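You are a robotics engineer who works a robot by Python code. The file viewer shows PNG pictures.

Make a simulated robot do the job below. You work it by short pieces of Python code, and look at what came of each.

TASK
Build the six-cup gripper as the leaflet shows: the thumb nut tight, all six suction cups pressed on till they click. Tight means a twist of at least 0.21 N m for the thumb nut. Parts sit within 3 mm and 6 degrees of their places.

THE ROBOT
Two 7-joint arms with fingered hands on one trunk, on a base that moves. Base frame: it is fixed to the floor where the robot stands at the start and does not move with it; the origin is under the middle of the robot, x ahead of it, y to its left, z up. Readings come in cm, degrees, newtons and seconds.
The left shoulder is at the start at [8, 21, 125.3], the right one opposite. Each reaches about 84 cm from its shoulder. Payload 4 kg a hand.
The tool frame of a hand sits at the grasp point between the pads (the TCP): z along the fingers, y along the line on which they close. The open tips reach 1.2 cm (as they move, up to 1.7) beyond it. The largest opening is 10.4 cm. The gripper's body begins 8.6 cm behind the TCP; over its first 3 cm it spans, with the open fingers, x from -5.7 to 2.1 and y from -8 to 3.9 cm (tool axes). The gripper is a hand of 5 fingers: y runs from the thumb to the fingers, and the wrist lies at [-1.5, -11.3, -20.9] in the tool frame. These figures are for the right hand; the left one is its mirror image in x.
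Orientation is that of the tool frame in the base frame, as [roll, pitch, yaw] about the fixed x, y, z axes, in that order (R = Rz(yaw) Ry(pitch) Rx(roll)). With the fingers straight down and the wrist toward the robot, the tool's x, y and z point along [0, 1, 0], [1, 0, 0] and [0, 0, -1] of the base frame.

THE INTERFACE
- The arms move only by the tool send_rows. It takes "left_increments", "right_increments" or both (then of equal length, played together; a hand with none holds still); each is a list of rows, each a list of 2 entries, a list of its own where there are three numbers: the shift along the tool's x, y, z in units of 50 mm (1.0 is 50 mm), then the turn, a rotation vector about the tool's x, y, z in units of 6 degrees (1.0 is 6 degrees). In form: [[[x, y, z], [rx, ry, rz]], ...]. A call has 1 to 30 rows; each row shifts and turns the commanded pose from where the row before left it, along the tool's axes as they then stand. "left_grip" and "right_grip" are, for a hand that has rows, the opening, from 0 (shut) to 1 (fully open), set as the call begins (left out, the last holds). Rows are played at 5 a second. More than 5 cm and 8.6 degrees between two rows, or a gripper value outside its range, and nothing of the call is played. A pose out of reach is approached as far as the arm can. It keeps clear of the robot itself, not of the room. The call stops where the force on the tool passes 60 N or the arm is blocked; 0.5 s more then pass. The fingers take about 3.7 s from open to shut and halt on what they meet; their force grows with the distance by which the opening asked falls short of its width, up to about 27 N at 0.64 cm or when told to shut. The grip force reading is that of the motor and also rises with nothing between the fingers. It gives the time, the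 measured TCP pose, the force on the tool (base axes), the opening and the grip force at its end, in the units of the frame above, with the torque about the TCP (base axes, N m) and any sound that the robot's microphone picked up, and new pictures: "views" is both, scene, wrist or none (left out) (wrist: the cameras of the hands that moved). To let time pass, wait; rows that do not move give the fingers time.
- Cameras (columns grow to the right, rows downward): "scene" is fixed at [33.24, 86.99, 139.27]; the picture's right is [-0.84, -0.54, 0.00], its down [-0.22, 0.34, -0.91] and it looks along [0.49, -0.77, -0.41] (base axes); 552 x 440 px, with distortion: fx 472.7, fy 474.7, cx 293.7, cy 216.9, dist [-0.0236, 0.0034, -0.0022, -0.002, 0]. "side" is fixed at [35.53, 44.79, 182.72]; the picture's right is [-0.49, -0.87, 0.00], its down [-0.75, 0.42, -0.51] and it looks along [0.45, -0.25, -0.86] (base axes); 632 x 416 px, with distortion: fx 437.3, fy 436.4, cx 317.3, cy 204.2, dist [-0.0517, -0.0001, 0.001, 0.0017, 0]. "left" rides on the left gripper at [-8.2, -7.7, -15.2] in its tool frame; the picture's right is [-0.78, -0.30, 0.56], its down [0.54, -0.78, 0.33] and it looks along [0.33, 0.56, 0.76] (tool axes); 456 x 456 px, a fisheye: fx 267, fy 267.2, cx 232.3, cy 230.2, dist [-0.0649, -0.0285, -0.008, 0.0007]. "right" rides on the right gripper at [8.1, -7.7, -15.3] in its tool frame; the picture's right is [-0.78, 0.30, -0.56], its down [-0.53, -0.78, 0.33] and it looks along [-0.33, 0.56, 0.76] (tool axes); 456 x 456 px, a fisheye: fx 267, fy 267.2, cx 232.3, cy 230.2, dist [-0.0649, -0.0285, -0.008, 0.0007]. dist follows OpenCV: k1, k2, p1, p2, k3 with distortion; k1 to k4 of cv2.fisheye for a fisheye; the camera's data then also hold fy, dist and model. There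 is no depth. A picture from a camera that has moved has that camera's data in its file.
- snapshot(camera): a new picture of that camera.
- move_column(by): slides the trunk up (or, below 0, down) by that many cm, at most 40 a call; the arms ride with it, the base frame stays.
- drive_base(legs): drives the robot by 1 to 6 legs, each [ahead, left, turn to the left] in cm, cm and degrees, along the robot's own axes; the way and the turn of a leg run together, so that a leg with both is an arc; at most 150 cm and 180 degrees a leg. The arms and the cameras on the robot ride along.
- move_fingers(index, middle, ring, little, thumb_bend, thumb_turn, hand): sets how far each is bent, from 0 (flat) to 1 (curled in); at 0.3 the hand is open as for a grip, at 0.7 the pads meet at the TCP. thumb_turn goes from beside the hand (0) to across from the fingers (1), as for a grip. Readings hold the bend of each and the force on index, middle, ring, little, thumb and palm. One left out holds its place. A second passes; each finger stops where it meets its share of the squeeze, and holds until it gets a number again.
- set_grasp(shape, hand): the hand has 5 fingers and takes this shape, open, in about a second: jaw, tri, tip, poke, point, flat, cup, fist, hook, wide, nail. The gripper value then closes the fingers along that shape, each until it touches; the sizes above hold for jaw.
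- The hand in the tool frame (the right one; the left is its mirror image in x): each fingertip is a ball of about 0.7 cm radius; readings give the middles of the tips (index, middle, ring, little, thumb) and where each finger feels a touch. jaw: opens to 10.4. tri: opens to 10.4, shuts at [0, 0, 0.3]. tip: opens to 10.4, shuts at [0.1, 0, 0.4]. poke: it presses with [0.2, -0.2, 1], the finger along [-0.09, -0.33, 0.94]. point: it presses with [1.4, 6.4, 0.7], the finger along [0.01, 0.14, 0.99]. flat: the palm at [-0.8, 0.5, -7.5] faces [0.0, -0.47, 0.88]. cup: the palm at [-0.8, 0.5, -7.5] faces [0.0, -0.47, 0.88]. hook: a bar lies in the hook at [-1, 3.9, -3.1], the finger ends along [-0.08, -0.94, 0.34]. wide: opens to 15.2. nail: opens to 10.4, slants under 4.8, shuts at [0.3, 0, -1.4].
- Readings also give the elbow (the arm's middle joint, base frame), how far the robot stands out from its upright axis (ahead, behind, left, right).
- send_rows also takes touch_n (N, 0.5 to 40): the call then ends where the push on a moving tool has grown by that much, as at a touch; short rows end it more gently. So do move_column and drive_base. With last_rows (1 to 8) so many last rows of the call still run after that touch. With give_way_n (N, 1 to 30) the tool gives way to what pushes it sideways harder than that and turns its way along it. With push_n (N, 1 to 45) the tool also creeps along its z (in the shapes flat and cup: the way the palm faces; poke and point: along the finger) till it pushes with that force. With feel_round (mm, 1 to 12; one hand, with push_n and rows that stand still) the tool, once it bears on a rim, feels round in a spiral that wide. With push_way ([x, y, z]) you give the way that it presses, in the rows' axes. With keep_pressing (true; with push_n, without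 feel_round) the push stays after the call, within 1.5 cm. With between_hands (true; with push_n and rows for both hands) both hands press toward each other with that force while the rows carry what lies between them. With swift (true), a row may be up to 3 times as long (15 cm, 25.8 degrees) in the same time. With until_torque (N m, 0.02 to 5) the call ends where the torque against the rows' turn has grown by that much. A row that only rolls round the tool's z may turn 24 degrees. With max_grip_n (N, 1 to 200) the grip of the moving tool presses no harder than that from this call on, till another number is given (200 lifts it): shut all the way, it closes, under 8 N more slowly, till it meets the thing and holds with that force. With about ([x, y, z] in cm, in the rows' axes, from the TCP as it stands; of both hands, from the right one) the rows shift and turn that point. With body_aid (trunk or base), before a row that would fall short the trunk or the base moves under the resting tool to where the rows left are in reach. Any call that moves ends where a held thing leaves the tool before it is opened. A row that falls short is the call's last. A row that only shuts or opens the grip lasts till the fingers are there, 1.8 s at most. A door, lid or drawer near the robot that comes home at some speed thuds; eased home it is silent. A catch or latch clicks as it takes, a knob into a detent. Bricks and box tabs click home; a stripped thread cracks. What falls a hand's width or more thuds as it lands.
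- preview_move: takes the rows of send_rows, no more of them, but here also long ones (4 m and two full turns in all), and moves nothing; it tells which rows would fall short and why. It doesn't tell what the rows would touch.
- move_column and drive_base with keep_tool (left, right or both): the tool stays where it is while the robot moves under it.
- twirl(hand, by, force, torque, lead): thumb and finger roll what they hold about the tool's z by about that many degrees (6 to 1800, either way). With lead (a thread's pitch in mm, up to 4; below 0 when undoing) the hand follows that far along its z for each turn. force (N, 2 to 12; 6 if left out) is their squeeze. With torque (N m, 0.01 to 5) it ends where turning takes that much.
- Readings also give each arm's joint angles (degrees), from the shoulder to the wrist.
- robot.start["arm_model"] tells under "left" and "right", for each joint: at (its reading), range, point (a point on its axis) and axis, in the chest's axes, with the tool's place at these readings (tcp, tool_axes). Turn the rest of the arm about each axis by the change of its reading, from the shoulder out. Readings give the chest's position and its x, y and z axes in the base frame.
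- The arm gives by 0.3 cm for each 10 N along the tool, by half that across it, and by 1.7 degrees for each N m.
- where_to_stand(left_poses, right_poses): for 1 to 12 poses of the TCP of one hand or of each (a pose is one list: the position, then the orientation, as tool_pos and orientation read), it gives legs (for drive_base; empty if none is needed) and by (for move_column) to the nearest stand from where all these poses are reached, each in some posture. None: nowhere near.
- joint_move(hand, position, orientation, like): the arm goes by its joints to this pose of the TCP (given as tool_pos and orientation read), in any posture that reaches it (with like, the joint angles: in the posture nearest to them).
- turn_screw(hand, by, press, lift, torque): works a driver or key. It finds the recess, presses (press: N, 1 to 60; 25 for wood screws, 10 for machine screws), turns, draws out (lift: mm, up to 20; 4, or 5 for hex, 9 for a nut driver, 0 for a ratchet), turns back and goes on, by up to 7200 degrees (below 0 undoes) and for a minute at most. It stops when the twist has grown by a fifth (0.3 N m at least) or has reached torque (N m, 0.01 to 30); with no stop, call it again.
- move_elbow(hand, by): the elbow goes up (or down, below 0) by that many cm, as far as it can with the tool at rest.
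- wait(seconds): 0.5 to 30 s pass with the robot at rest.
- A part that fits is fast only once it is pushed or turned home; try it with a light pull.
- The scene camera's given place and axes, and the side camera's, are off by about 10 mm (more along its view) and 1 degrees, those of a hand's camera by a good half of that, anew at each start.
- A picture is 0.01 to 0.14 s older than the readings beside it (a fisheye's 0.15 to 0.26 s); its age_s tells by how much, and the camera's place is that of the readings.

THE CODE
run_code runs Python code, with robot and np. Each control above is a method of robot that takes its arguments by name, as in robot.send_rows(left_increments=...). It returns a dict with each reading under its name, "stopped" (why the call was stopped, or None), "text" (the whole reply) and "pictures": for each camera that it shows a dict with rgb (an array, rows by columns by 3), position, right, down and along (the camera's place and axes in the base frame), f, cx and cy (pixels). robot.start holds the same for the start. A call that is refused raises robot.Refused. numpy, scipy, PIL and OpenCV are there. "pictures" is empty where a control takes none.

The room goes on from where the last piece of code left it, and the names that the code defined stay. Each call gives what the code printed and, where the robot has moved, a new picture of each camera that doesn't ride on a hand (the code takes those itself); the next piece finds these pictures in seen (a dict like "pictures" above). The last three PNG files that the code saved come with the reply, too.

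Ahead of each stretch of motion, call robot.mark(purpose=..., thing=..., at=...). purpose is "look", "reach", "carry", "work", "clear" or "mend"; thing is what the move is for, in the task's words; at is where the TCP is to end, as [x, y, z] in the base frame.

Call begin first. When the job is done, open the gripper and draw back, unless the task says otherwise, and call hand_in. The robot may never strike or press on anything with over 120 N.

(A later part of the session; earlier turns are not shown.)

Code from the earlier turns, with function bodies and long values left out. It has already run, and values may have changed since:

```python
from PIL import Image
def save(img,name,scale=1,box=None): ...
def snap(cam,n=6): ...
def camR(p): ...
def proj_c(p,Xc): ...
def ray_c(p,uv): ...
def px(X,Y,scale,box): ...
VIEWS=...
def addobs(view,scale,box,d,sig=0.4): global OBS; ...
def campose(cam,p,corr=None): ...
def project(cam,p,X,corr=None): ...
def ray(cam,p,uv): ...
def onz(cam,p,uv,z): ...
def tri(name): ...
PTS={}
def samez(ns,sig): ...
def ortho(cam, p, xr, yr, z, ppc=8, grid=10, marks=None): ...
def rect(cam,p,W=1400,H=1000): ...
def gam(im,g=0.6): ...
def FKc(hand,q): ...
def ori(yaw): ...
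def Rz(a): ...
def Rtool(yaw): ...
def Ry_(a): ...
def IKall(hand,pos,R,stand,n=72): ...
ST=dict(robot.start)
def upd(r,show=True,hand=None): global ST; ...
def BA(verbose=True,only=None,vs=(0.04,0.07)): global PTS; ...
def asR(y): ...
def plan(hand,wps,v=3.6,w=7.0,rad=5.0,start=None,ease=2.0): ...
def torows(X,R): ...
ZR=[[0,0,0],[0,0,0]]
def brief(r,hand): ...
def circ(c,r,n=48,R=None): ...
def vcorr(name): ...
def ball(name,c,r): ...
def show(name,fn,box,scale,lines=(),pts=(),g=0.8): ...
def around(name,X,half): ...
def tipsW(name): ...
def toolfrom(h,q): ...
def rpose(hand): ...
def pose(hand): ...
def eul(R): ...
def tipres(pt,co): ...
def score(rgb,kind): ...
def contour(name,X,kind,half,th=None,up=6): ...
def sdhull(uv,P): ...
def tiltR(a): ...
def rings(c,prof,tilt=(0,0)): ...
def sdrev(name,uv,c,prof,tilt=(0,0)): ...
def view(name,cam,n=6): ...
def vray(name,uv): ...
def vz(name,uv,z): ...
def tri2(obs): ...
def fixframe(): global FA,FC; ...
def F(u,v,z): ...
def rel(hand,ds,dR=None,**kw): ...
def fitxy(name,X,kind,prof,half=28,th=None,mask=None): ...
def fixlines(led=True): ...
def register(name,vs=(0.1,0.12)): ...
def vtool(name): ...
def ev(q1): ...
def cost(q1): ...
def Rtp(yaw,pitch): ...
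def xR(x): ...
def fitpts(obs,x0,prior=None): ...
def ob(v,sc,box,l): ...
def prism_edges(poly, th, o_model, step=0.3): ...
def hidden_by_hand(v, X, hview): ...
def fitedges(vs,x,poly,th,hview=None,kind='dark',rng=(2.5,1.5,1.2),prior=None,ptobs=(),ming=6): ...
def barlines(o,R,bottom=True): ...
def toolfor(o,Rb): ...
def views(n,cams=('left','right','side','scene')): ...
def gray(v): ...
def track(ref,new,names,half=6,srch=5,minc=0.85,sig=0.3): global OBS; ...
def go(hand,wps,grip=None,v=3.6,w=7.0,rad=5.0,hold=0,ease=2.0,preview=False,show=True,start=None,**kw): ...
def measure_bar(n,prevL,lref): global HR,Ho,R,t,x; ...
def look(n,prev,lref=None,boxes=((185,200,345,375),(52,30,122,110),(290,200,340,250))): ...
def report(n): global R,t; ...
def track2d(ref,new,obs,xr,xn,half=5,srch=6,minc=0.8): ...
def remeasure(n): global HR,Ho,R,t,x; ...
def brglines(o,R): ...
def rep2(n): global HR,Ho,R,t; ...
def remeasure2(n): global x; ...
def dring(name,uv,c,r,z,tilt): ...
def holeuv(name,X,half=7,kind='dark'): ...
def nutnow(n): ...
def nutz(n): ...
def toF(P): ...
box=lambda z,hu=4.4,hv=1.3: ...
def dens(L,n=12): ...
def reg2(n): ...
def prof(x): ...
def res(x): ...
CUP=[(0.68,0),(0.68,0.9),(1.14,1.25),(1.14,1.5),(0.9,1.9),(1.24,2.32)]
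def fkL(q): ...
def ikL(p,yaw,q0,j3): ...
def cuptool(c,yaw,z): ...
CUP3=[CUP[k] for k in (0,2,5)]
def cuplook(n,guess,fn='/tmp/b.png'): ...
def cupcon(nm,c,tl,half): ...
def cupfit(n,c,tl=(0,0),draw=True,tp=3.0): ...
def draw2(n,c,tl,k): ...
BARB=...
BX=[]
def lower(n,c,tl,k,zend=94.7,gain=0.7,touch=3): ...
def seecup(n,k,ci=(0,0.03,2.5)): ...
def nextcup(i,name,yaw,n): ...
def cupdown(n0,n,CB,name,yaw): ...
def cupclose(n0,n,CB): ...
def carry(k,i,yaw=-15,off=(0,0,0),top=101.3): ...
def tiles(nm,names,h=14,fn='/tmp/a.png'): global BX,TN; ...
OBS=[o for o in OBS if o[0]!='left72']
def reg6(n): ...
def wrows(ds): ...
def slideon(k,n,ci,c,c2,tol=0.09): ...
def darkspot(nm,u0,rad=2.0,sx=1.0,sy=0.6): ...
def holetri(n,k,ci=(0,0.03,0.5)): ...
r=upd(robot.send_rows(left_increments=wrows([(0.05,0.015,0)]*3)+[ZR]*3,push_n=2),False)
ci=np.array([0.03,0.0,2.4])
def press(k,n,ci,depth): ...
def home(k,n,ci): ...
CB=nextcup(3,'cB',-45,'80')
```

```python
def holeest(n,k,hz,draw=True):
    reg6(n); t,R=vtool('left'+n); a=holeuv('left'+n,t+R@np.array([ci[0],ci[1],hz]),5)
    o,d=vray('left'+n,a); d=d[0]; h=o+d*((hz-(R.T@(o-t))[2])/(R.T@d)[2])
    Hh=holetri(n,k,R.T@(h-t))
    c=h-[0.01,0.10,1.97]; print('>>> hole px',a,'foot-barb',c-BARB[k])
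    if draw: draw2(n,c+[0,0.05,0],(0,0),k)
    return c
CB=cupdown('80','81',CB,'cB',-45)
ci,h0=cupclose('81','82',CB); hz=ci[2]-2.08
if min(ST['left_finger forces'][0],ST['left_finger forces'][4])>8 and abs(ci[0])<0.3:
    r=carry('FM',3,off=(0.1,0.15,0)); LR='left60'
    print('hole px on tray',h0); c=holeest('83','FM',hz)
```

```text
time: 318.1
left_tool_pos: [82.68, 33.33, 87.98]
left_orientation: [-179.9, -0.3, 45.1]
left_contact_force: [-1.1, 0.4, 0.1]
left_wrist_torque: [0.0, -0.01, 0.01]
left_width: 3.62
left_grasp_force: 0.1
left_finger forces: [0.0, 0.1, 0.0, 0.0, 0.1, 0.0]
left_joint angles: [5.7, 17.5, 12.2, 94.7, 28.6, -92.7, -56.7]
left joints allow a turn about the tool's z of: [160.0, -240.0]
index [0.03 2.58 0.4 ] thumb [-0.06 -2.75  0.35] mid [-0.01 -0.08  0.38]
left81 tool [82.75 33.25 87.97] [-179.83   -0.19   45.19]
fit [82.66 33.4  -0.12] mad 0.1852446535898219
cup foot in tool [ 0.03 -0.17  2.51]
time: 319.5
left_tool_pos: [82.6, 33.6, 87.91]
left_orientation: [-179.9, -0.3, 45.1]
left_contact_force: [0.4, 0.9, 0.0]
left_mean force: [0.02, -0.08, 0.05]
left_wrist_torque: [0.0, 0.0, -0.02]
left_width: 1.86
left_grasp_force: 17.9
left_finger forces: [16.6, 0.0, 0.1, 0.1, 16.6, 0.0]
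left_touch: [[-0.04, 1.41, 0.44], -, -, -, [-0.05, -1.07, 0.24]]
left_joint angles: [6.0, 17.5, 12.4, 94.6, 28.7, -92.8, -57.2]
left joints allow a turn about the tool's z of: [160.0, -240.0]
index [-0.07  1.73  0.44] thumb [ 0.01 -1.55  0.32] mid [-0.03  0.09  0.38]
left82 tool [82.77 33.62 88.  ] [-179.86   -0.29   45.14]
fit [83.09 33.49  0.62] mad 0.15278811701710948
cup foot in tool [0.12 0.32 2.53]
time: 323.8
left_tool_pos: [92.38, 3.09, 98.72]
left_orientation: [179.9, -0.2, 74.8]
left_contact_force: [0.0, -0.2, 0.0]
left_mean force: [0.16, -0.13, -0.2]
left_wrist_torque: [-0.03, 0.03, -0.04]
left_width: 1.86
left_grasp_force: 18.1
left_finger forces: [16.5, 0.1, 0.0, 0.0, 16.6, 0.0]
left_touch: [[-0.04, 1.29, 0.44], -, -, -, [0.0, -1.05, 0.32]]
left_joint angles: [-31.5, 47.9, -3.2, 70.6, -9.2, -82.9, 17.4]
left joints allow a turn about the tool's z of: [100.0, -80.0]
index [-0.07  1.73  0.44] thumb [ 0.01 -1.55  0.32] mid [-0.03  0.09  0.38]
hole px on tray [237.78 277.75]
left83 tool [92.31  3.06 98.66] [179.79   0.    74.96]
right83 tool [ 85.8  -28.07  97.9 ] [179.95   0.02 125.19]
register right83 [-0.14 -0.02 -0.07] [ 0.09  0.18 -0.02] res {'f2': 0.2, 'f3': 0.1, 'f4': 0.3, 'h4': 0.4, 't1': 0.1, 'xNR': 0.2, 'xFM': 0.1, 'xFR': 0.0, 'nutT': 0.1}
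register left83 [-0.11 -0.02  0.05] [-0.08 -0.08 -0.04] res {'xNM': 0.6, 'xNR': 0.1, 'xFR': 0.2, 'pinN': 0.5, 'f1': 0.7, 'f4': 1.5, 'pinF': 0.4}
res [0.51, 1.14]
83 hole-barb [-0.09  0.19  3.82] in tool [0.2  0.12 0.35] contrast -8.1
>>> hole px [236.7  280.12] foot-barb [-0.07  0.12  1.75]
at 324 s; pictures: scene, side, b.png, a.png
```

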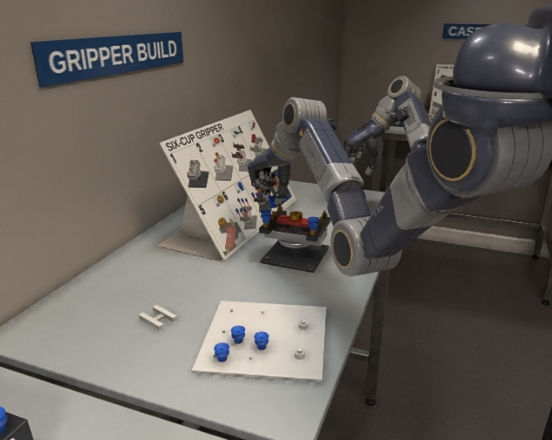

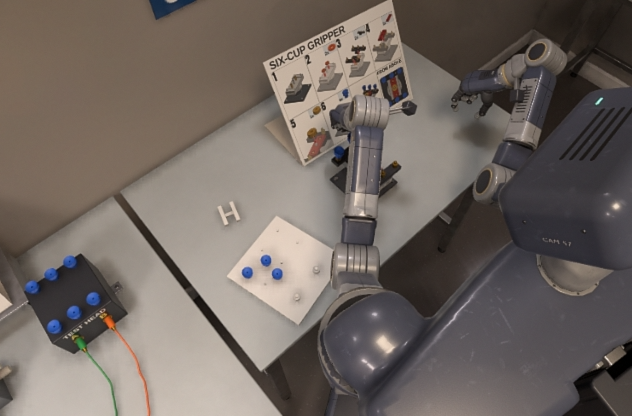

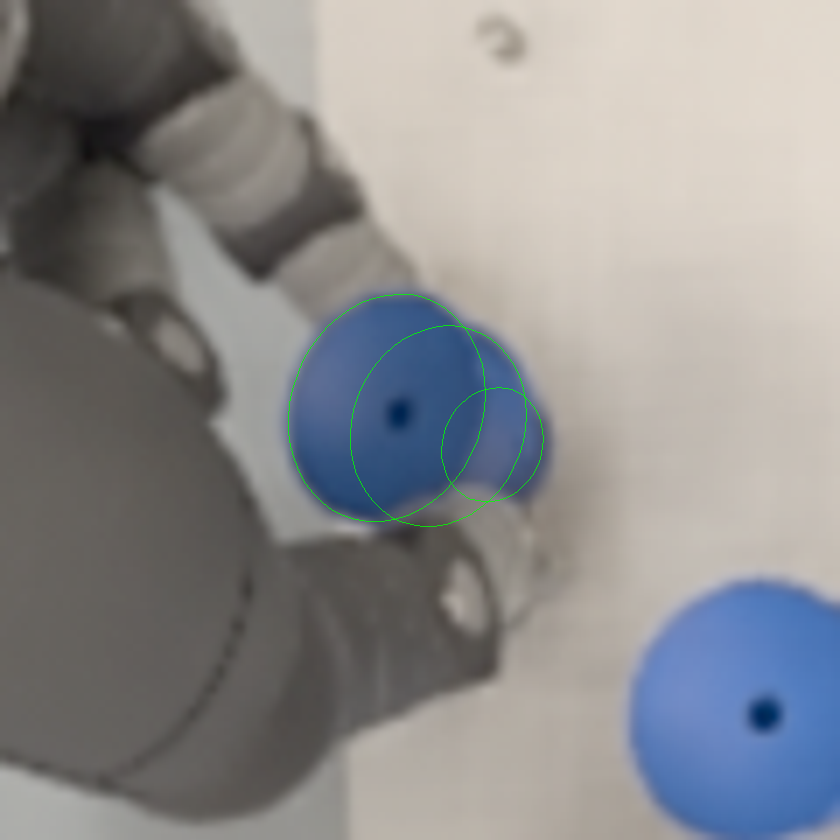

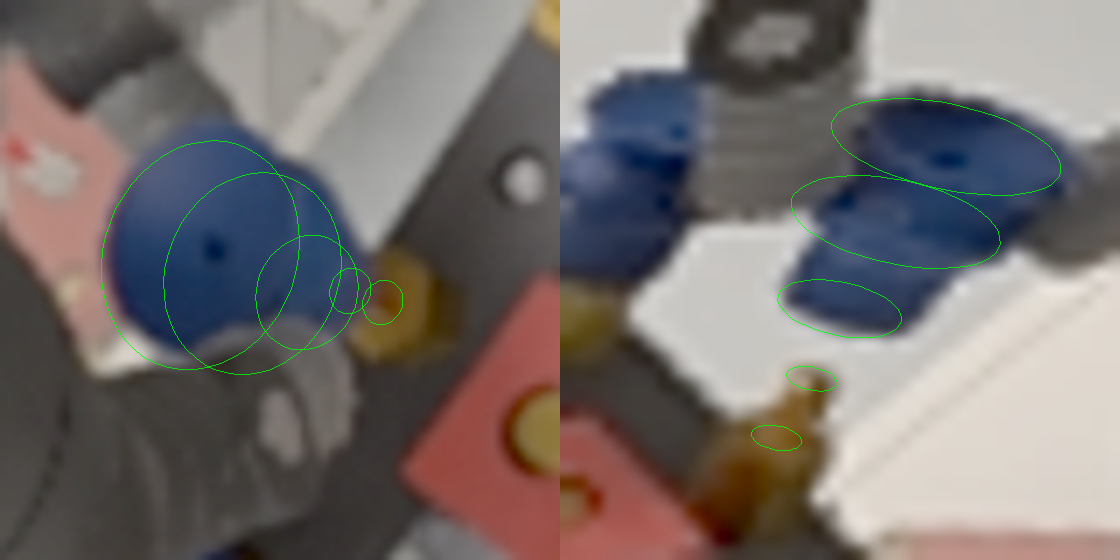

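```python
def lhole(n,g): return darkspot('left'+n,project(*VIEWS['left'+n],g,vcorr('left'+n))[0],rad=4,sx=2.4,sy=2.8)[0]
def holeest(n,k,hz,draw=True,new=True):
    if new: reg6(n)
    t,R=vtool('left'+n); a=lhole(n,t+R@np.array([ci[0],ci[1],hz]))
    o,d=vray('left'+n,a); d=d[0]; h=o+d*((hz-(R.T@(o-t))[2])/(R.T@d)[2])
    b,dd=darkspot('right'+n,project(*VIEWS['right'+n],h,vcorr('right'+n))[0],rad=1.5); Hh=tri2([('left'+n,a,2),('right'+n,b,1)])
    c=h-[0.01,0.10,1.97]; c2=Hh-[0.01,0.10,1.97]; print(n,'>>> hole px',a,'foot-barb',c-BARB[k],'stereo',c2-BARB[k],'hz',(R.T@(Hh-t))[2].round(2))
    if draw: draw2(n,c+[0,0.1,0],(0,0),k)
    return c if abs(c2[2]-c[2])>0.25 else (c+c2)/2
cs=ci.copy(); ci=np.array([0.03,0,2.4])
for n in ['75z','76','77','78','78h']: holeest(n,'NL',0.42,False,False)
ci=np.array([-0.2,0,2.4])
for n in ['62','63','65','66','67']: holeest(n,'FL',0.25,False,False)
ci=cs; c=holeest('83','FM',hz,new=False)
```

```text
res [0.09, 0.22]
75z >>> hole px [239.56 279.69] foot-barb [-0.   -0.25  0.88] stereo [-0.01 -0.26  0.9 ] hz 0.4
res [0.03, 0.07]
76 >>> hole px [239.19 280.06] foot-barb [-0.12 -0.06  0.9 ] stereo [-0.1  -0.05  0.86] hz 0.46
res [0.09, 0.21]
77 >>> hole px [239.19 280.19] foot-barb [0.01 0.06 0.78] stereo [0.01 0.06 0.79] hz 0.41
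res [0.36, 0.86]
78 >>> hole px [238.94 279.69] foot-barb [0.04 0.01 0.11] stereo [0.06 0.01 0.13] hz 0.4
res [0.21, 0.5]
78h >>> hole px [239.31 279.69] foot-barb [ 0.05 -0.04  0.02] stereo [ 0.08 -0.03 -0.01] hz 0.44
res [0.16, 0.32]
62 >>> hole px [240.06 280.31] foot-barb [-0.15 -0.22  0.97] stereo [-0.14 -0.22  0.97] hz 0.26
res [0.1, 0.21]
63 >>> hole px [240.44 278.69] foot-barb [-0.15 -0.37  0.89] stereo [-0.15 -0.38  0.91] hz 0.23
res [0.05, 0.1]
65 >>> hole px [241.31 278.06] foot-barb [-0.09 -0.16  1.09] stereo [-0.16 -0.2   1.22] hz 0.12
res [0.15, 0.3]
66 >>> hole px [241.56 277.69] foot-barb [ 0.   -0.03  0.17] stereo [-0.03 -0.05  0.25] hz 0.17
res [0.26, 0.52]
67 >>> hole px [240.69 277.94] foot-barb [ 0.06 -0.02 -0.06] stereo [-0.02 -0.08  0.11] hz 0.08
res [0.17, 0.38]
83 >>> hole px [237.19 278.06] foot-barb [ 0.03 -0.    1.75] stereo [-0.09 -0.08  1.96] hz 0.24
at 324 s; pictures: a.png
```

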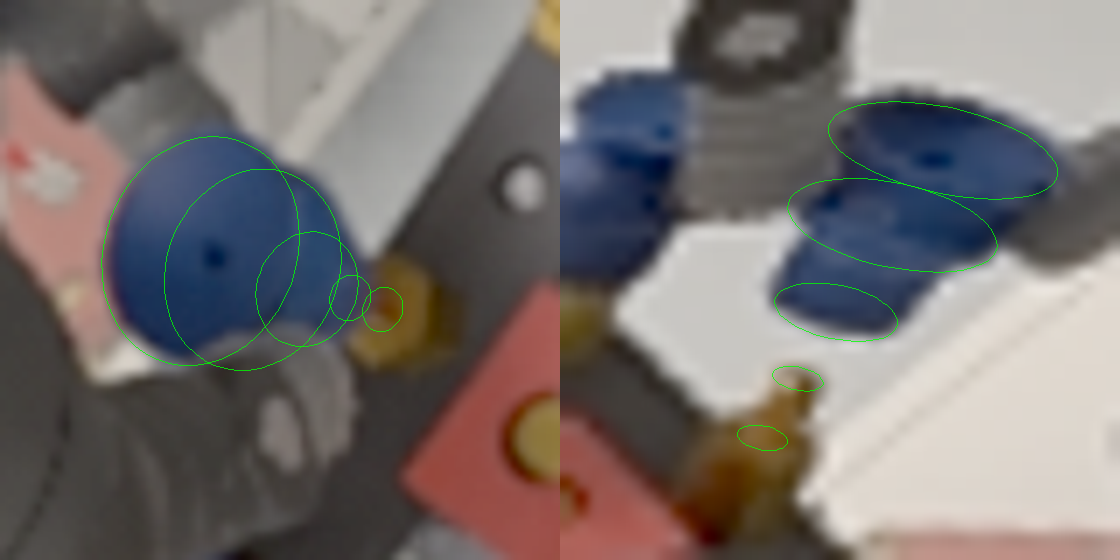

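```python
AIM=np.array([0.03,-0.01,0])
def slideon(k,n,c,hz,tol=0.075):
    for j in range(3):
        e=BARB[k]+AIM-c; gap=c[2]-BARB[k][2]-0.9
        if np.hypot(*e[:2])<tol and gap<0.45: break
        dz=-max(0.02,gap-(0.2 if np.hypot(*e[:2])<0.2 and gap<0.6 else 0.35))
        N=2 if dz<-0.4 else 1
        upd(robot.send_rows(left_increments=wrows([np.array((e[0]*0.8,e[1]*0.8,dz))/N]*N)+[ZR]),False)
        c=holeest(n+'abc'[j],k,hz)
    e=BARB[k]+AIM-c
    if np.hypot(*e[:2])>0.12: print('not centred',e); return c,False
    N=int(np.ceil((c[2]-BARB[k][2]+0.25)/0.2))
    r=upd(robot.send_rows(left_increments=wrows([(e[0]*0.6,e[1]*0.6,-0.1)]+[(0,0,-0.2)]*N),touch_n=4),False); brief(r,'left')
    c=holeest(n+'z',k,hz); return c,bool(c[2]-BARB[k][2]<0.45)
hz=0.35
c,on=slideon('FM','84',c,hz)
if on:
    robot.mark(purpose='work',thing='suction cup 3',at=cuptool(BARB['FM'],-15,96.9).round(1).tolist())
    print(home('FM','85',ci-[0.08,0.08,0.15]))
```

```text
left84a tool [92.32  3.21 98.09] [179.84  -0.01  74.92]
right84a tool [ 85.81 -28.08  97.9 ] [179.95   0.02 125.2 ]
register right84a [-0.17 -0.03 -0.05] [ 0.12  0.21 -0.04] res {'f2': 0.3, 'f3': 0.1, 'f4': 0.3, 'h4': 0.3, 't1': 0.2, 'xNR': 0.2, 'xFM': 0.3, 'xFR': 0.1, 'nutT': 0.1}
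register left84a [-0.1  -0.1   0.23] [-0.07 -0.09 -0.06] res {'xNM': 0.5, 'xNR': 0.1, 'xFR': 0.1, 'pinN': 0.5, 'f1': 0.6, 'f4': 1.5, 'pinF': 0.6}
res [0.18, 0.4]
84a >>> hole px [237.19 277.94] foot-barb [-0.01  0.02  1.46] stereo [0.06 0.05 1.37] hz 0.44
left84b tool [92.49  3.23 97.63] [179.88   0.01  74.98]
right84b tool [ 85.81 -28.08  97.89] [179.96   0.02 125.19]
register right84b [-0.15 -0.01 -0.05] [ 0.1   0.18 -0.03] res {'f2': 0.2, 'f3': 0.1, 'f4': 0.3, 'h4': 0.4, 't1': 0.1, 'xNR': 0.2, 'xFR': 0.0, 'nutT': 0.1}
register left84b [-0.14 -0.17  0.23] [-0.05 -0.01 -0.02] res {'xNM': 0.4, 'xNR': 0.2, 'xFR': 0.4, 'pinN': 0.4, 'f1': 0.7, 'f4': 1.7}
res [0.0, 0.01]
84b >>> hole px [237.31 278.06] foot-barb [ 0.1  -0.05  0.99] stereo [ 0.14 -0.03  0.94] hz 0.4
left84c tool [92.41  3.11 97.84] [179.87  -0.06  74.99]
right84c tool [ 85.8  -28.08  97.9 ] [179.95   0.02 125.19]
register right84c [-0.14 -0.   -0.06] [ 0.09  0.18 -0.04] res {'f2': 0.2, 'f3': 0.1, 'f4': 0.3, 'h4': 0.4, 't1': 0.1, 'xNR': 0.2, 'xFR': 0.0, 'nutT': 0.1}
register left84c [-0.04 -0.08 -0.1 ] [-0.09  0.01 -0.02] res {'xNM': 0.4, 'xNR': 0.1, 'xFR': 0.4, 'pinN': 0.4, 'f1': 0.5, 'f4': 1.8}
res [0.08, 0.17]
84c >>> hole px [237.31 278.06] foot-barb [ 0.11 -0.07  0.86] stereo [ 0.03 -0.12  1.01] hz 0.2
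time: 327.5
left_tool_pos: [92.55, 3.07, 96.86]
left_orientation: [179.8, -0.1, 74.8]
left_contact_force: [1.0, -1.6, 0.8]
left_wrist_torque: [0.0, -0.03, 0.01]
left_width: 1.87
left_grasp_force: 17.9
left_finger forces: [18.2, 0.0, 0.0, 0.0, 16.4, 0.0]
left_touch: [[0.0, 1.35, 0.42], -, -, -, [-0.1, -1.01, 0.3]]
left_joint angles: [-31.2, 46.1, -3.2, 69.9, -9.2, -80.4, 17.7]
left joints allow a turn about the tool's z of: [100.0, -80.0]
stopped in row 7 (left hand): the force on the tool changed by as much as was asked; the commanded pose now lies on the row's line, as far along as the tool got
index [-0.07  1.73  0.44] thumb [ 0.01 -1.55  0.32] mid [-0.03  0.09  0.38]
left84z tool [92.57  3.3  96.97] [179.75   0.05  74.94]
right84z tool [ 85.81 -28.1   97.87] [179.96  -0.01 125.2 ]
register right84z [-0.14  0.02 -0.08] [0.07 0.2  0.01] res {'f2': 0.2, 'f3': 0.2, 'f4': 0.2, 'h4': 0.3, 't1': 0.0, 'xNR': 0.2, 'xFR': 0.1, 'nutT': 0.0}
register left84z [-0.15 -0.14 -0.04] [-0.29  0.07 -0.03] res {'xNM': 0.5, 'xNR': 0.2, 'xFR': 0.1, 'pinN': 0.5, 'f1': 0.6, 'f4': 2.3, 'pinF': 0.6}
res [0.32, 0.69]
84z >>> hole px [237.44 277.44] foot-barb [0.12 0.05 0.03] stereo [0.08 0.01 0.15] hz 0.23
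time: 328.9
left_tool_pos: [92.37, 3.14, 96.66]
left_orientation: [179.3, 0.2, 74.8]
left_contact_force: [-0.9, -1.6, 15.6]
left_mean force: [0.34, -1.5, 11.15]
left_wrist_torque: [-0.02, -0.06, 0.0]
left_width: 1.93
left_grasp_force: 18.0
left_finger forces: [20.3, 0.0, 0.0, 0.0, 20.1, 0.1]
left_touch: [[0.0, 1.29, 0.28], -, -, -, [0.02, -1.12, 0.25]]
left_joint angles: [-31.2, 45.6, -3.2, 69.5, -9.1, -79.0, 17.9]
left joints allow a turn about the tool's z of: [100.0, -80.0]
heard: snap
index [-0.07  1.73  0.44] thumb [ 0.01 -1.55  0.32] mid [-0.03  0.09  0.38]
time: 330.2
left_tool_pos: [92.46, 3.24, 96.84]
left_orientation: [179.7, 0.4, 74.8]
left_contact_force: [4.3, -3.0, -0.2]
left_mean force: [3.23, -2.98, 0.08]
left_wrist_torque: [-0.02, -0.11, 0.05]
left_width: 1.92
left_grasp_force: 17.8
left_finger forces: [19.6, 0.1, 0.1, 0.1, 15.6, 0.1]
left_touch: [[0.04, 1.34, 0.42], -, -, -, [-0.01, -1.01, 0.35]]
left_joint angles: [-31.3, 45.8, -3.2, 70.1, -9.0, -80.2, 17.8]
left joints allow a turn about the tool's z of: [100.0, -80.0]
index [-0.07  1.73  0.44] thumb [ 0.01 -1.55  0.32] mid [-0.03  0.09  0.38]
left85h tool [92.34  3.25 96.8 ] [179.86   0.28  74.91]
right85h tool [ 85.83 -28.12  97.89] [179.96   0.   125.19]
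register right85h [-0.16 -0.   -0.07] [0.08 0.2  0.01] res {'f2': 0.3, 'f3': 0.1, 'f4': 0.4, 'h4': 0.3, 't1': 0.1, 'xNR': 0.2, 'xFR': 0.1, 'nutT': 0.1}
register left85h [ 0.03 -0.13  0.01] [-0.23  0.09 -0.12] res {'xNM': 0.5, 'xNR': 0.2, 'xFR': 0.2, 'pinN': 0.6, 'f1': 0.6, 'f4': 2.4, 'pinF': 0.6}
foot by hand [ 0.09  0.06 -0.16] hole px [237.37 278.44]
True
at 330 s; pictures: scene, side, a.png
```

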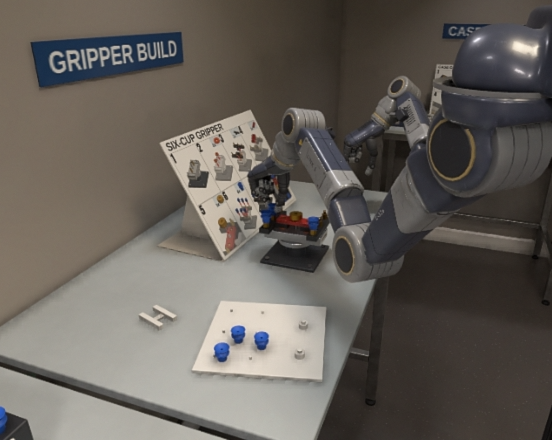

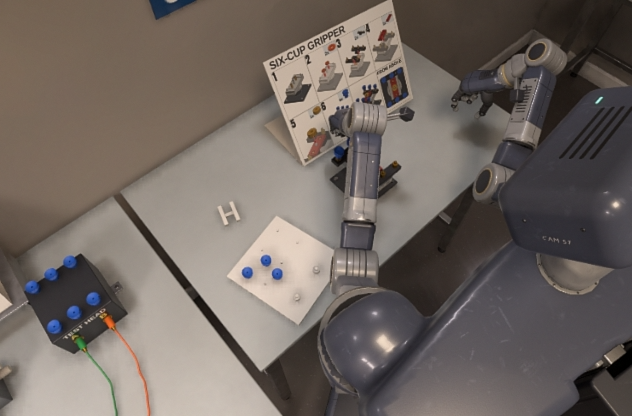

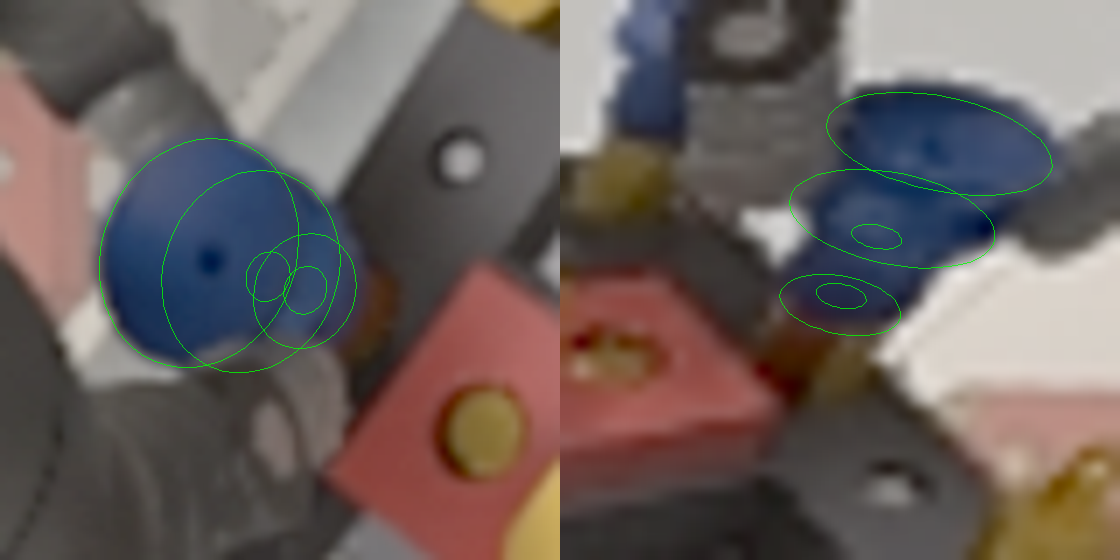

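```python
def pullmore():
    for j in range(2):
        fz=ST['left_mean force'][2]
        if fz<-2: break
        up=(fz+3.8)*0.07
        r=upd(robot.send_rows(left_increments=[[[0,0,-up/5],[0,0,0]]]+[ZR]*2),False); print(ST['left_tool_pos'],ST['left_mean force'],ST['left_contact_force'],r.get('heard'))
    return ST['left_mean force'][2]<-2
if pullmore():
    CB=nextcup(4,'cF',-20,'86')
    show('left86','/tmp/a.png',(130,150,370,390),3.6,lines=rings(CB,CUP3),g=0.7)
```

```text
[92.48, 3.25, 96.86] [1.75, -3.19, -2.59] [1.4, -2.6, -3.2] None
width 3.86 [0.1, 0.1, 0.0, 0.0, 0.0, 0.0] None
time: 337.7
left_tool_pos: [77.08, 40.15, 90.63]
left_orientation: [179.9, -0.3, 70.0]
left_contact_force: [-0.2, -0.5, 0.4]
left_wrist_torque: [0.01, 0.01, 0.01]
left_width: 3.86
left_grasp_force: 0.0
left_finger forces: [0.0, 0.0, 0.0, 0.0, 0.0, 0.1]
left_joint angles: [9.3, 7.3, 19.4, 112.0, 24.8, -92.4, -42.4]
left joints allow a turn about the tool's z of: [190.0, -240.0]
index [-0.03  2.62  0.43] thumb [ 0.04 -2.61  0.29] mid [0.01 0.01 0.36]
left86 tool [77.13 40.16 90.56] [179.8   -0.12  70.1 ]
fit [77.25 40.05  0.19] mad 0.08771798910405351
cup foot in tool [-0.08  0.13  5.09]
at 338 s; pictures: scene, side, b.png, a.png
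```

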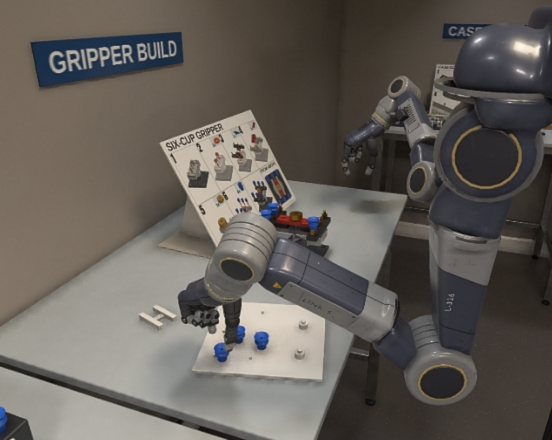

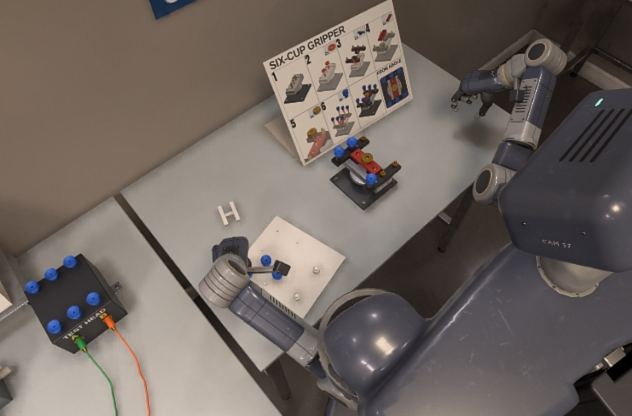

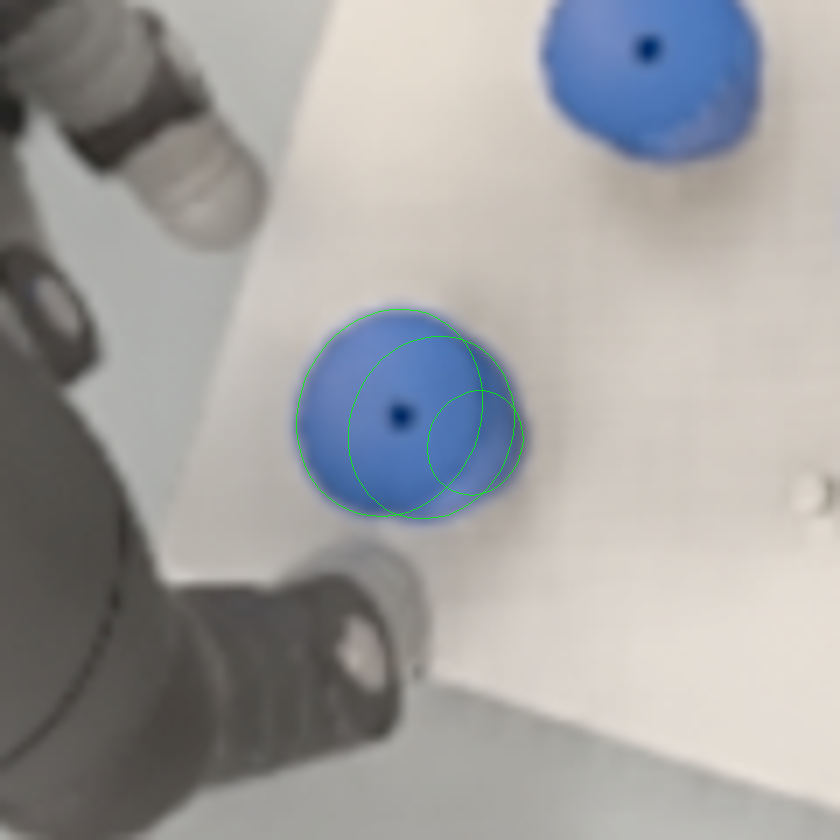

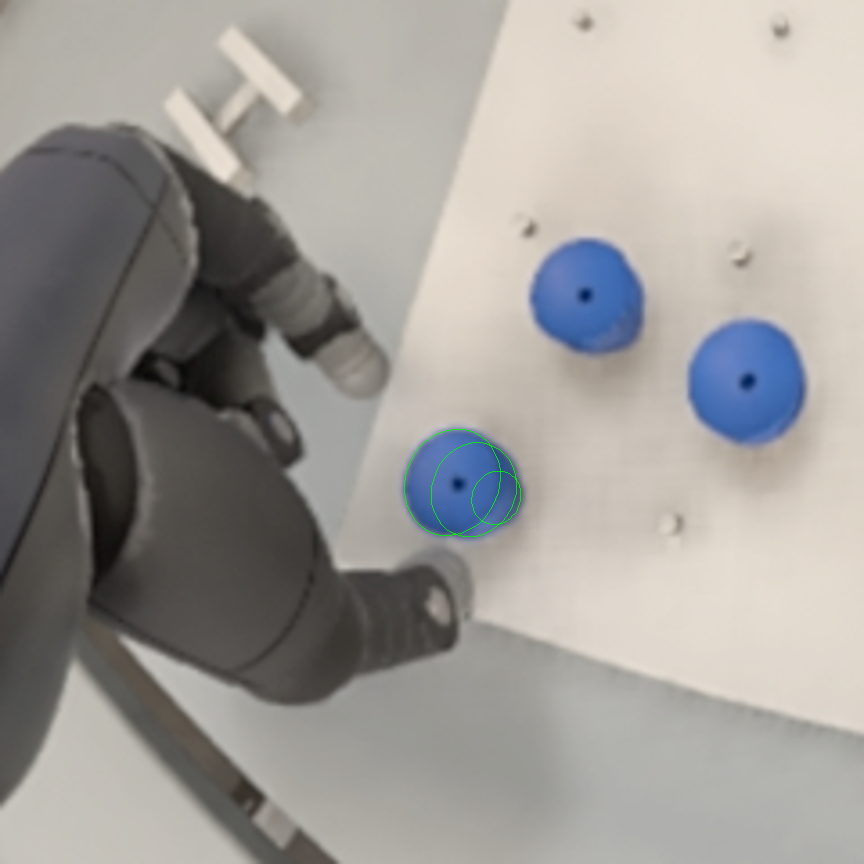

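```python
def cupclose(n0,n,CB):
    t,R=vtool('left'+n0); ci=R.T@(CB-t); dx=ci[0]+0.02
    d=[0.6*dx/5 if abs(dx)>0.17 else 0,0,0]
    r=upd(robot.send_rows(left_increments=[[d,[0,0,0]]]+[ZR]*4,left_grip=0.0,max_grip_n=18),False); brief(r,'left')
    c=cuplook(n,CB); t,R=vtool('left'+n); return R.T@(c-t),lhole(n,c+[0,0,1.97])
CB=cupdown('86','87',CB,'cF',-20)
ci,h0=cupclose('87','88',CB); hz=ci[2]-2.12
if min(ST['left_finger forces'][0],ST['left_finger forces'][4])>8 and abs(ci[0])<0.3:
    r=carry('NM',4,off=np.array((0.05,0.2,0))-Rtool(-15)@[ci[0],ci[1],0]); LR='left72'
    print('hole px on tray',h0); c=holeest('89','NM',hz)
```

```text
time: 339.4
left_tool_pos: [77.4, 40.04, 87.85]
left_orientation: [-179.8, -0.1, 69.9]
left_contact_force: [0.0, -0.1, -0.6]
left_wrist_torque: [-0.01, -0.01, 0.03]
left_width: 3.86
left_grasp_force: 0.1
left_finger forces: [0.1, 0.0, 0.1, 0.0, 0.0, 0.0]
left_joint angles: [8.6, 4.7, 18.9, 108.4, 25.0, -86.5, -43.6]
left joints allow a turn about the tool's z of: [50.0, -240.0]
index [-0.03  2.62  0.43] thumb [ 0.04 -2.61  0.29] mid [0.01 0.01 0.36]
left87 tool [77.39 39.99 87.71] [-179.91    0.01   70.08]
fit [77.06 40.06 -0.1 ] mad 0.11403097987020765
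cup foot in tool [-0.05 -0.33  2.24]
time: 341.7
left_tool_pos: [77.41, 40.05, 87.89]
left_orientation: [-179.9, -0.1, 69.9]
left_contact_force: [-0.1, 0.2, 0.5]
left_mean force: [-0.06, 0.14, 0.09]
left_wrist_torque: [0.0, 0.03, -0.04]
left_width: 1.95
left_grasp_force: 17.7
left_finger forces: [16.7, 0.0, 0.0, 0.0, 16.7, 0.1]
left_touch: [[-0.31, 1.25, 0.37], -, -, -, [-0.18, -1.19, 0.33]]
left_joint angles: [8.6, 4.7, 18.9, 108.5, 25.1, -86.5, -43.6]
left joints allow a turn about the tool's z of: [50.0, -240.0]
index [-0.39  1.68  0.36] thumb [-0.33 -1.67  0.27] mid [-0.36  0.01  0.32]
left88 tool [77.4  40.01 87.75] [-179.97   -0.04   70.12]
fit [77.49 39.91  0.39] mad 0.24800891989764412
cup foot in tool [-0.06  0.12  2.28]
time: 346.4
left_tool_pos: [81.06, 0.86, 98.7]
left_orientation: [-179.9, 0.0, 74.7]
left_contact_force: [0.1, 0.9, 0.3]
left_mean force: [-0.15, 0.45, 0.06]
left_wrist_torque: [0.01, -0.02, -0.01]
left_width: 1.95
left_grasp_force: 18.1
left_finger forces: [16.4, 0.1, 0.0, 0.0, 16.2, 0.0]
left_touch: [[-0.3, 1.21, 0.41], -, -, -, [-0.31, -1.27, 0.33]]
left_joint angles: [-38.4, 37.0, -9.2, 90.3, -13.1, -94.6, 27.2]
left joints allow a turn about the tool's z of: [160.0, -110.0]
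index [-0.39  1.68  0.36] thumb [-0.33 -1.67  0.27] mid [-0.36  0.01  0.32]
hole px on tray [238.19 278.19]
left89 tool [81.13  0.91 98.72] [-179.9     0.05   74.85]
right89 tool [ 85.8  -28.07  97.9 ] [179.95   0.02 125.19]
register right89 [-0.13 -0.02 -0.07] [0.08 0.16 0.  ] res {'f2': 0.2, 'f3': 0.1, 'f4': 0.3, 'h4': 0.3, 'xFR': 0.1, 'nutT': 0.1}
register left89 [-0.14  0.2   0.03] [ 0.11  0.18 -0.21] res {'xFR': 0.7, 'pinF': 6.5, 'h3': 0.8, 'h4': 0.4, 'f2': 1.0, 'f3': 0.3, 'f4': 0.6}
res [0.31, 0.84]
89 >>> hole px [238.69 277.44] foot-barb [-0.49  0.27  2.03] stereo [-0.41  0.3   1.95] hz 0.24
at 346 s; pictures: scene, side, b.png, a.png
```

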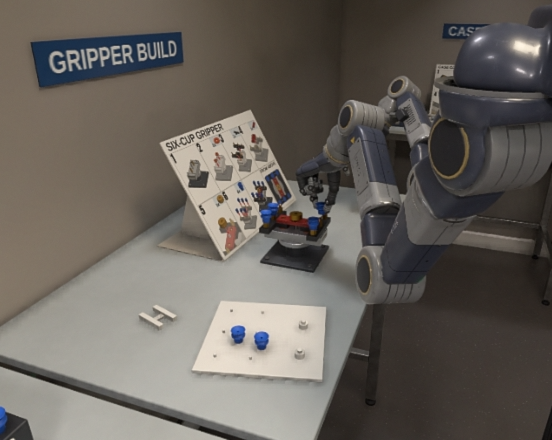

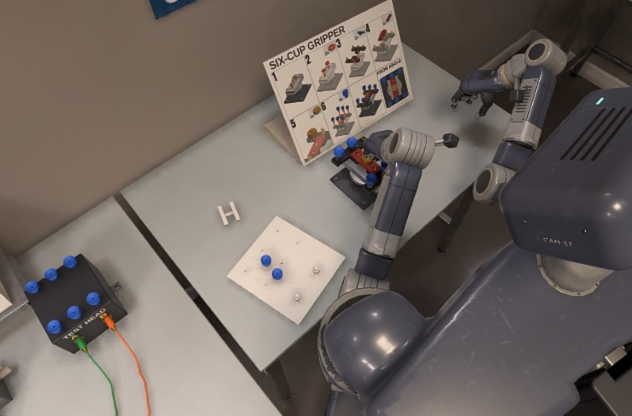

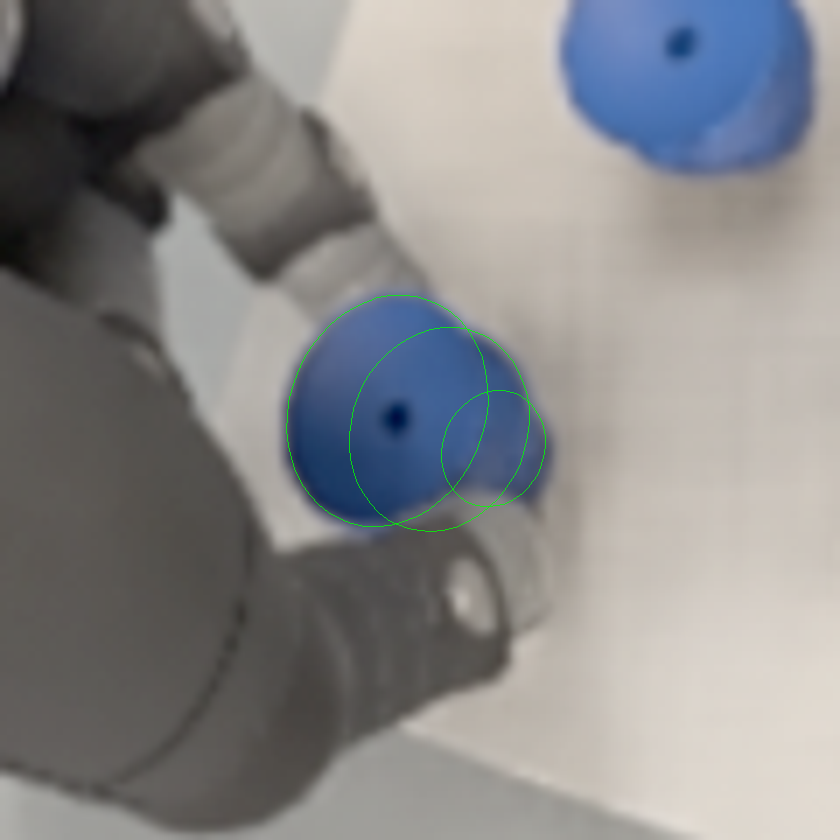

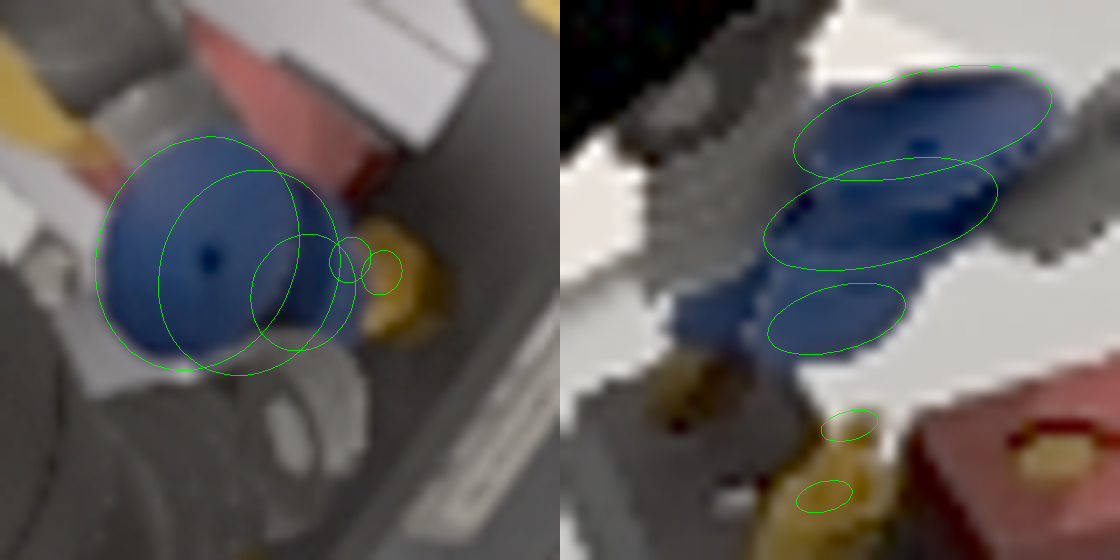

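```python
tiles('left89',['xNM','xNR','xFR','pinF','h2','h3','f2','f3'])
show('left89','/tmp/b.png',(110,110,400,400),3,g=0.7)
```

```text
at 346 s; pictures: a.png, b.png
```

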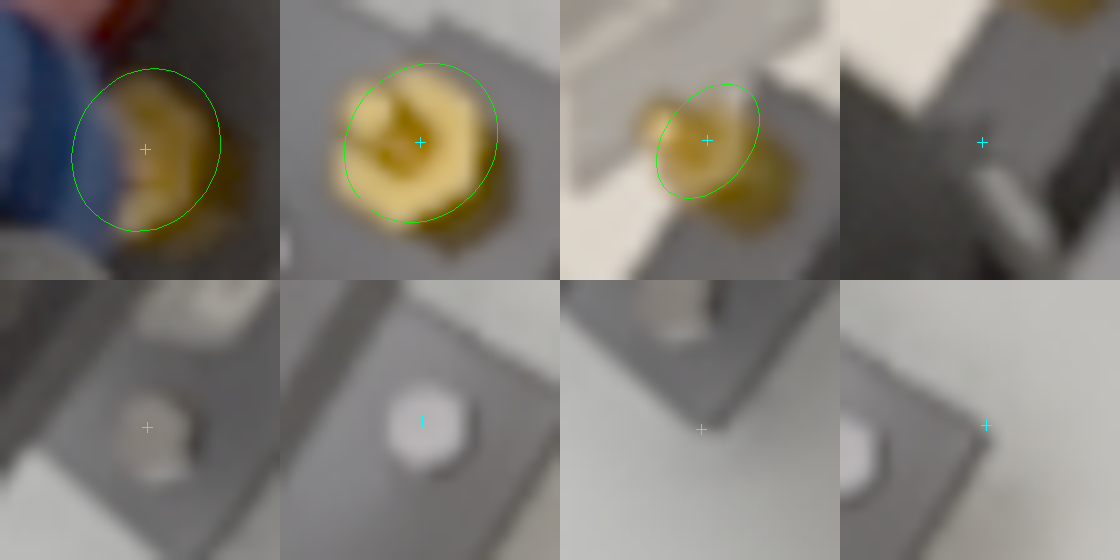

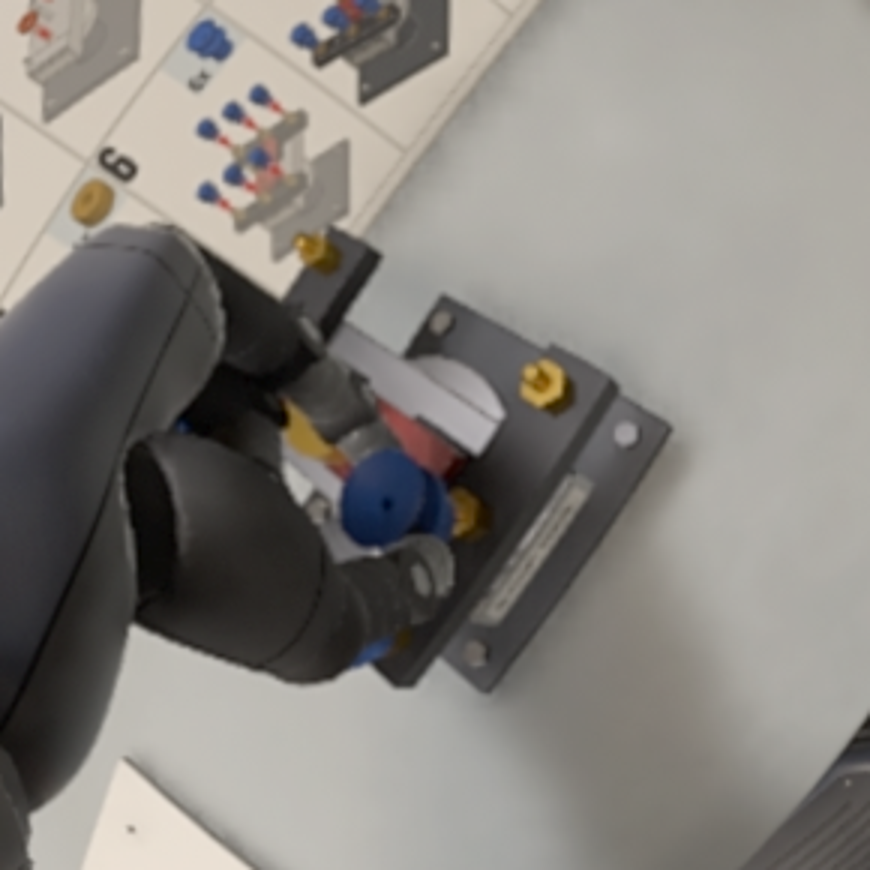

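```python
def reclick(nm,cl,extra=('h2','h3','h4','f2','f3','f4')):
    global OBS,LR
    OBS=[o if o[0]!=nm else (o[0],o[1],o[2],0.7) for o in OBS if o[0]!=nm or o[1][0] in 'hf']
    for k,(a,b) in cl.items():
        OBS=[o for o in OBS if not(o[0]==nm and o[1]==k)]; OBS.append((nm,k,np.array(px(a,b,10,BX[TN.index(k)])),0.25))
    register(nm,(0.2,0.15))
    OBS=[o for o in OBS if o[0]!=nm]
    for k in list(cl)+list(extra): OBS.append((nm,k,project(*VIEWS[nm],PTS[k],vcorr(nm))[0],0.4))
    LR=nm
PTS['nb1']=F(-6.9,-5.5,93.35); PTS['nb2']=F(-4.7,-5.5,93.35); PTS['lab1']=F(-6.7,-2.2,91); PTS['lab2']=F(-6.7,2.2,91)
reclick('left89',{'xNM':(130,156),'xNR':(126,148),'xFR':(140,148)},('h2','h3','h4','f2','f3','f4','nb1','lab1','lab2'))
OBS=[o for o in OBS if not(o[0]=='left89' and o[1]=='xNM')]
c=holeest('89','NM',0.2,new=False)
W=Image.new('RGB',(1260,420))
for i,(n,hh) in enumerate([('72',0.42),('83',0.35),('89',0.2)]):
    nm='left'+n; t,R=vtool(nm); a=lhole(n,t+R@np.array([0.05,0.1,hh])); o,d=vray(nm,a); d=d[0]; h=o+d*((hh-(R.T@(o-t))[2])/(R.T@d)[2])
    W.paste(show(nm,None,(212,249,272,309),7,g=0.45,lines=rings(h-[0,0,1.97],CUP3)),(420*i,0))
W.save('/tmp/b.png')
```

```text
register left89 [-0.21 -0.05 -0.03] [ 0.02 -0.1   0.  ] res {'h3': 0.2, 'h4': 0.2, 'f2': 1.3, 'f3': 0.4, 'f4': 0.1, 'xNM': 0.2, 'xNR': 0.1, 'xFR': 0.2}
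res [0.46, 1.24]
89 >>> hole px [238.69 277.44] foot-barb [-0.51  0.14  1.99] stereo [-0.49  0.13  2.02] hz 0.17
at 346 s; pictures: a.png, b.png
```

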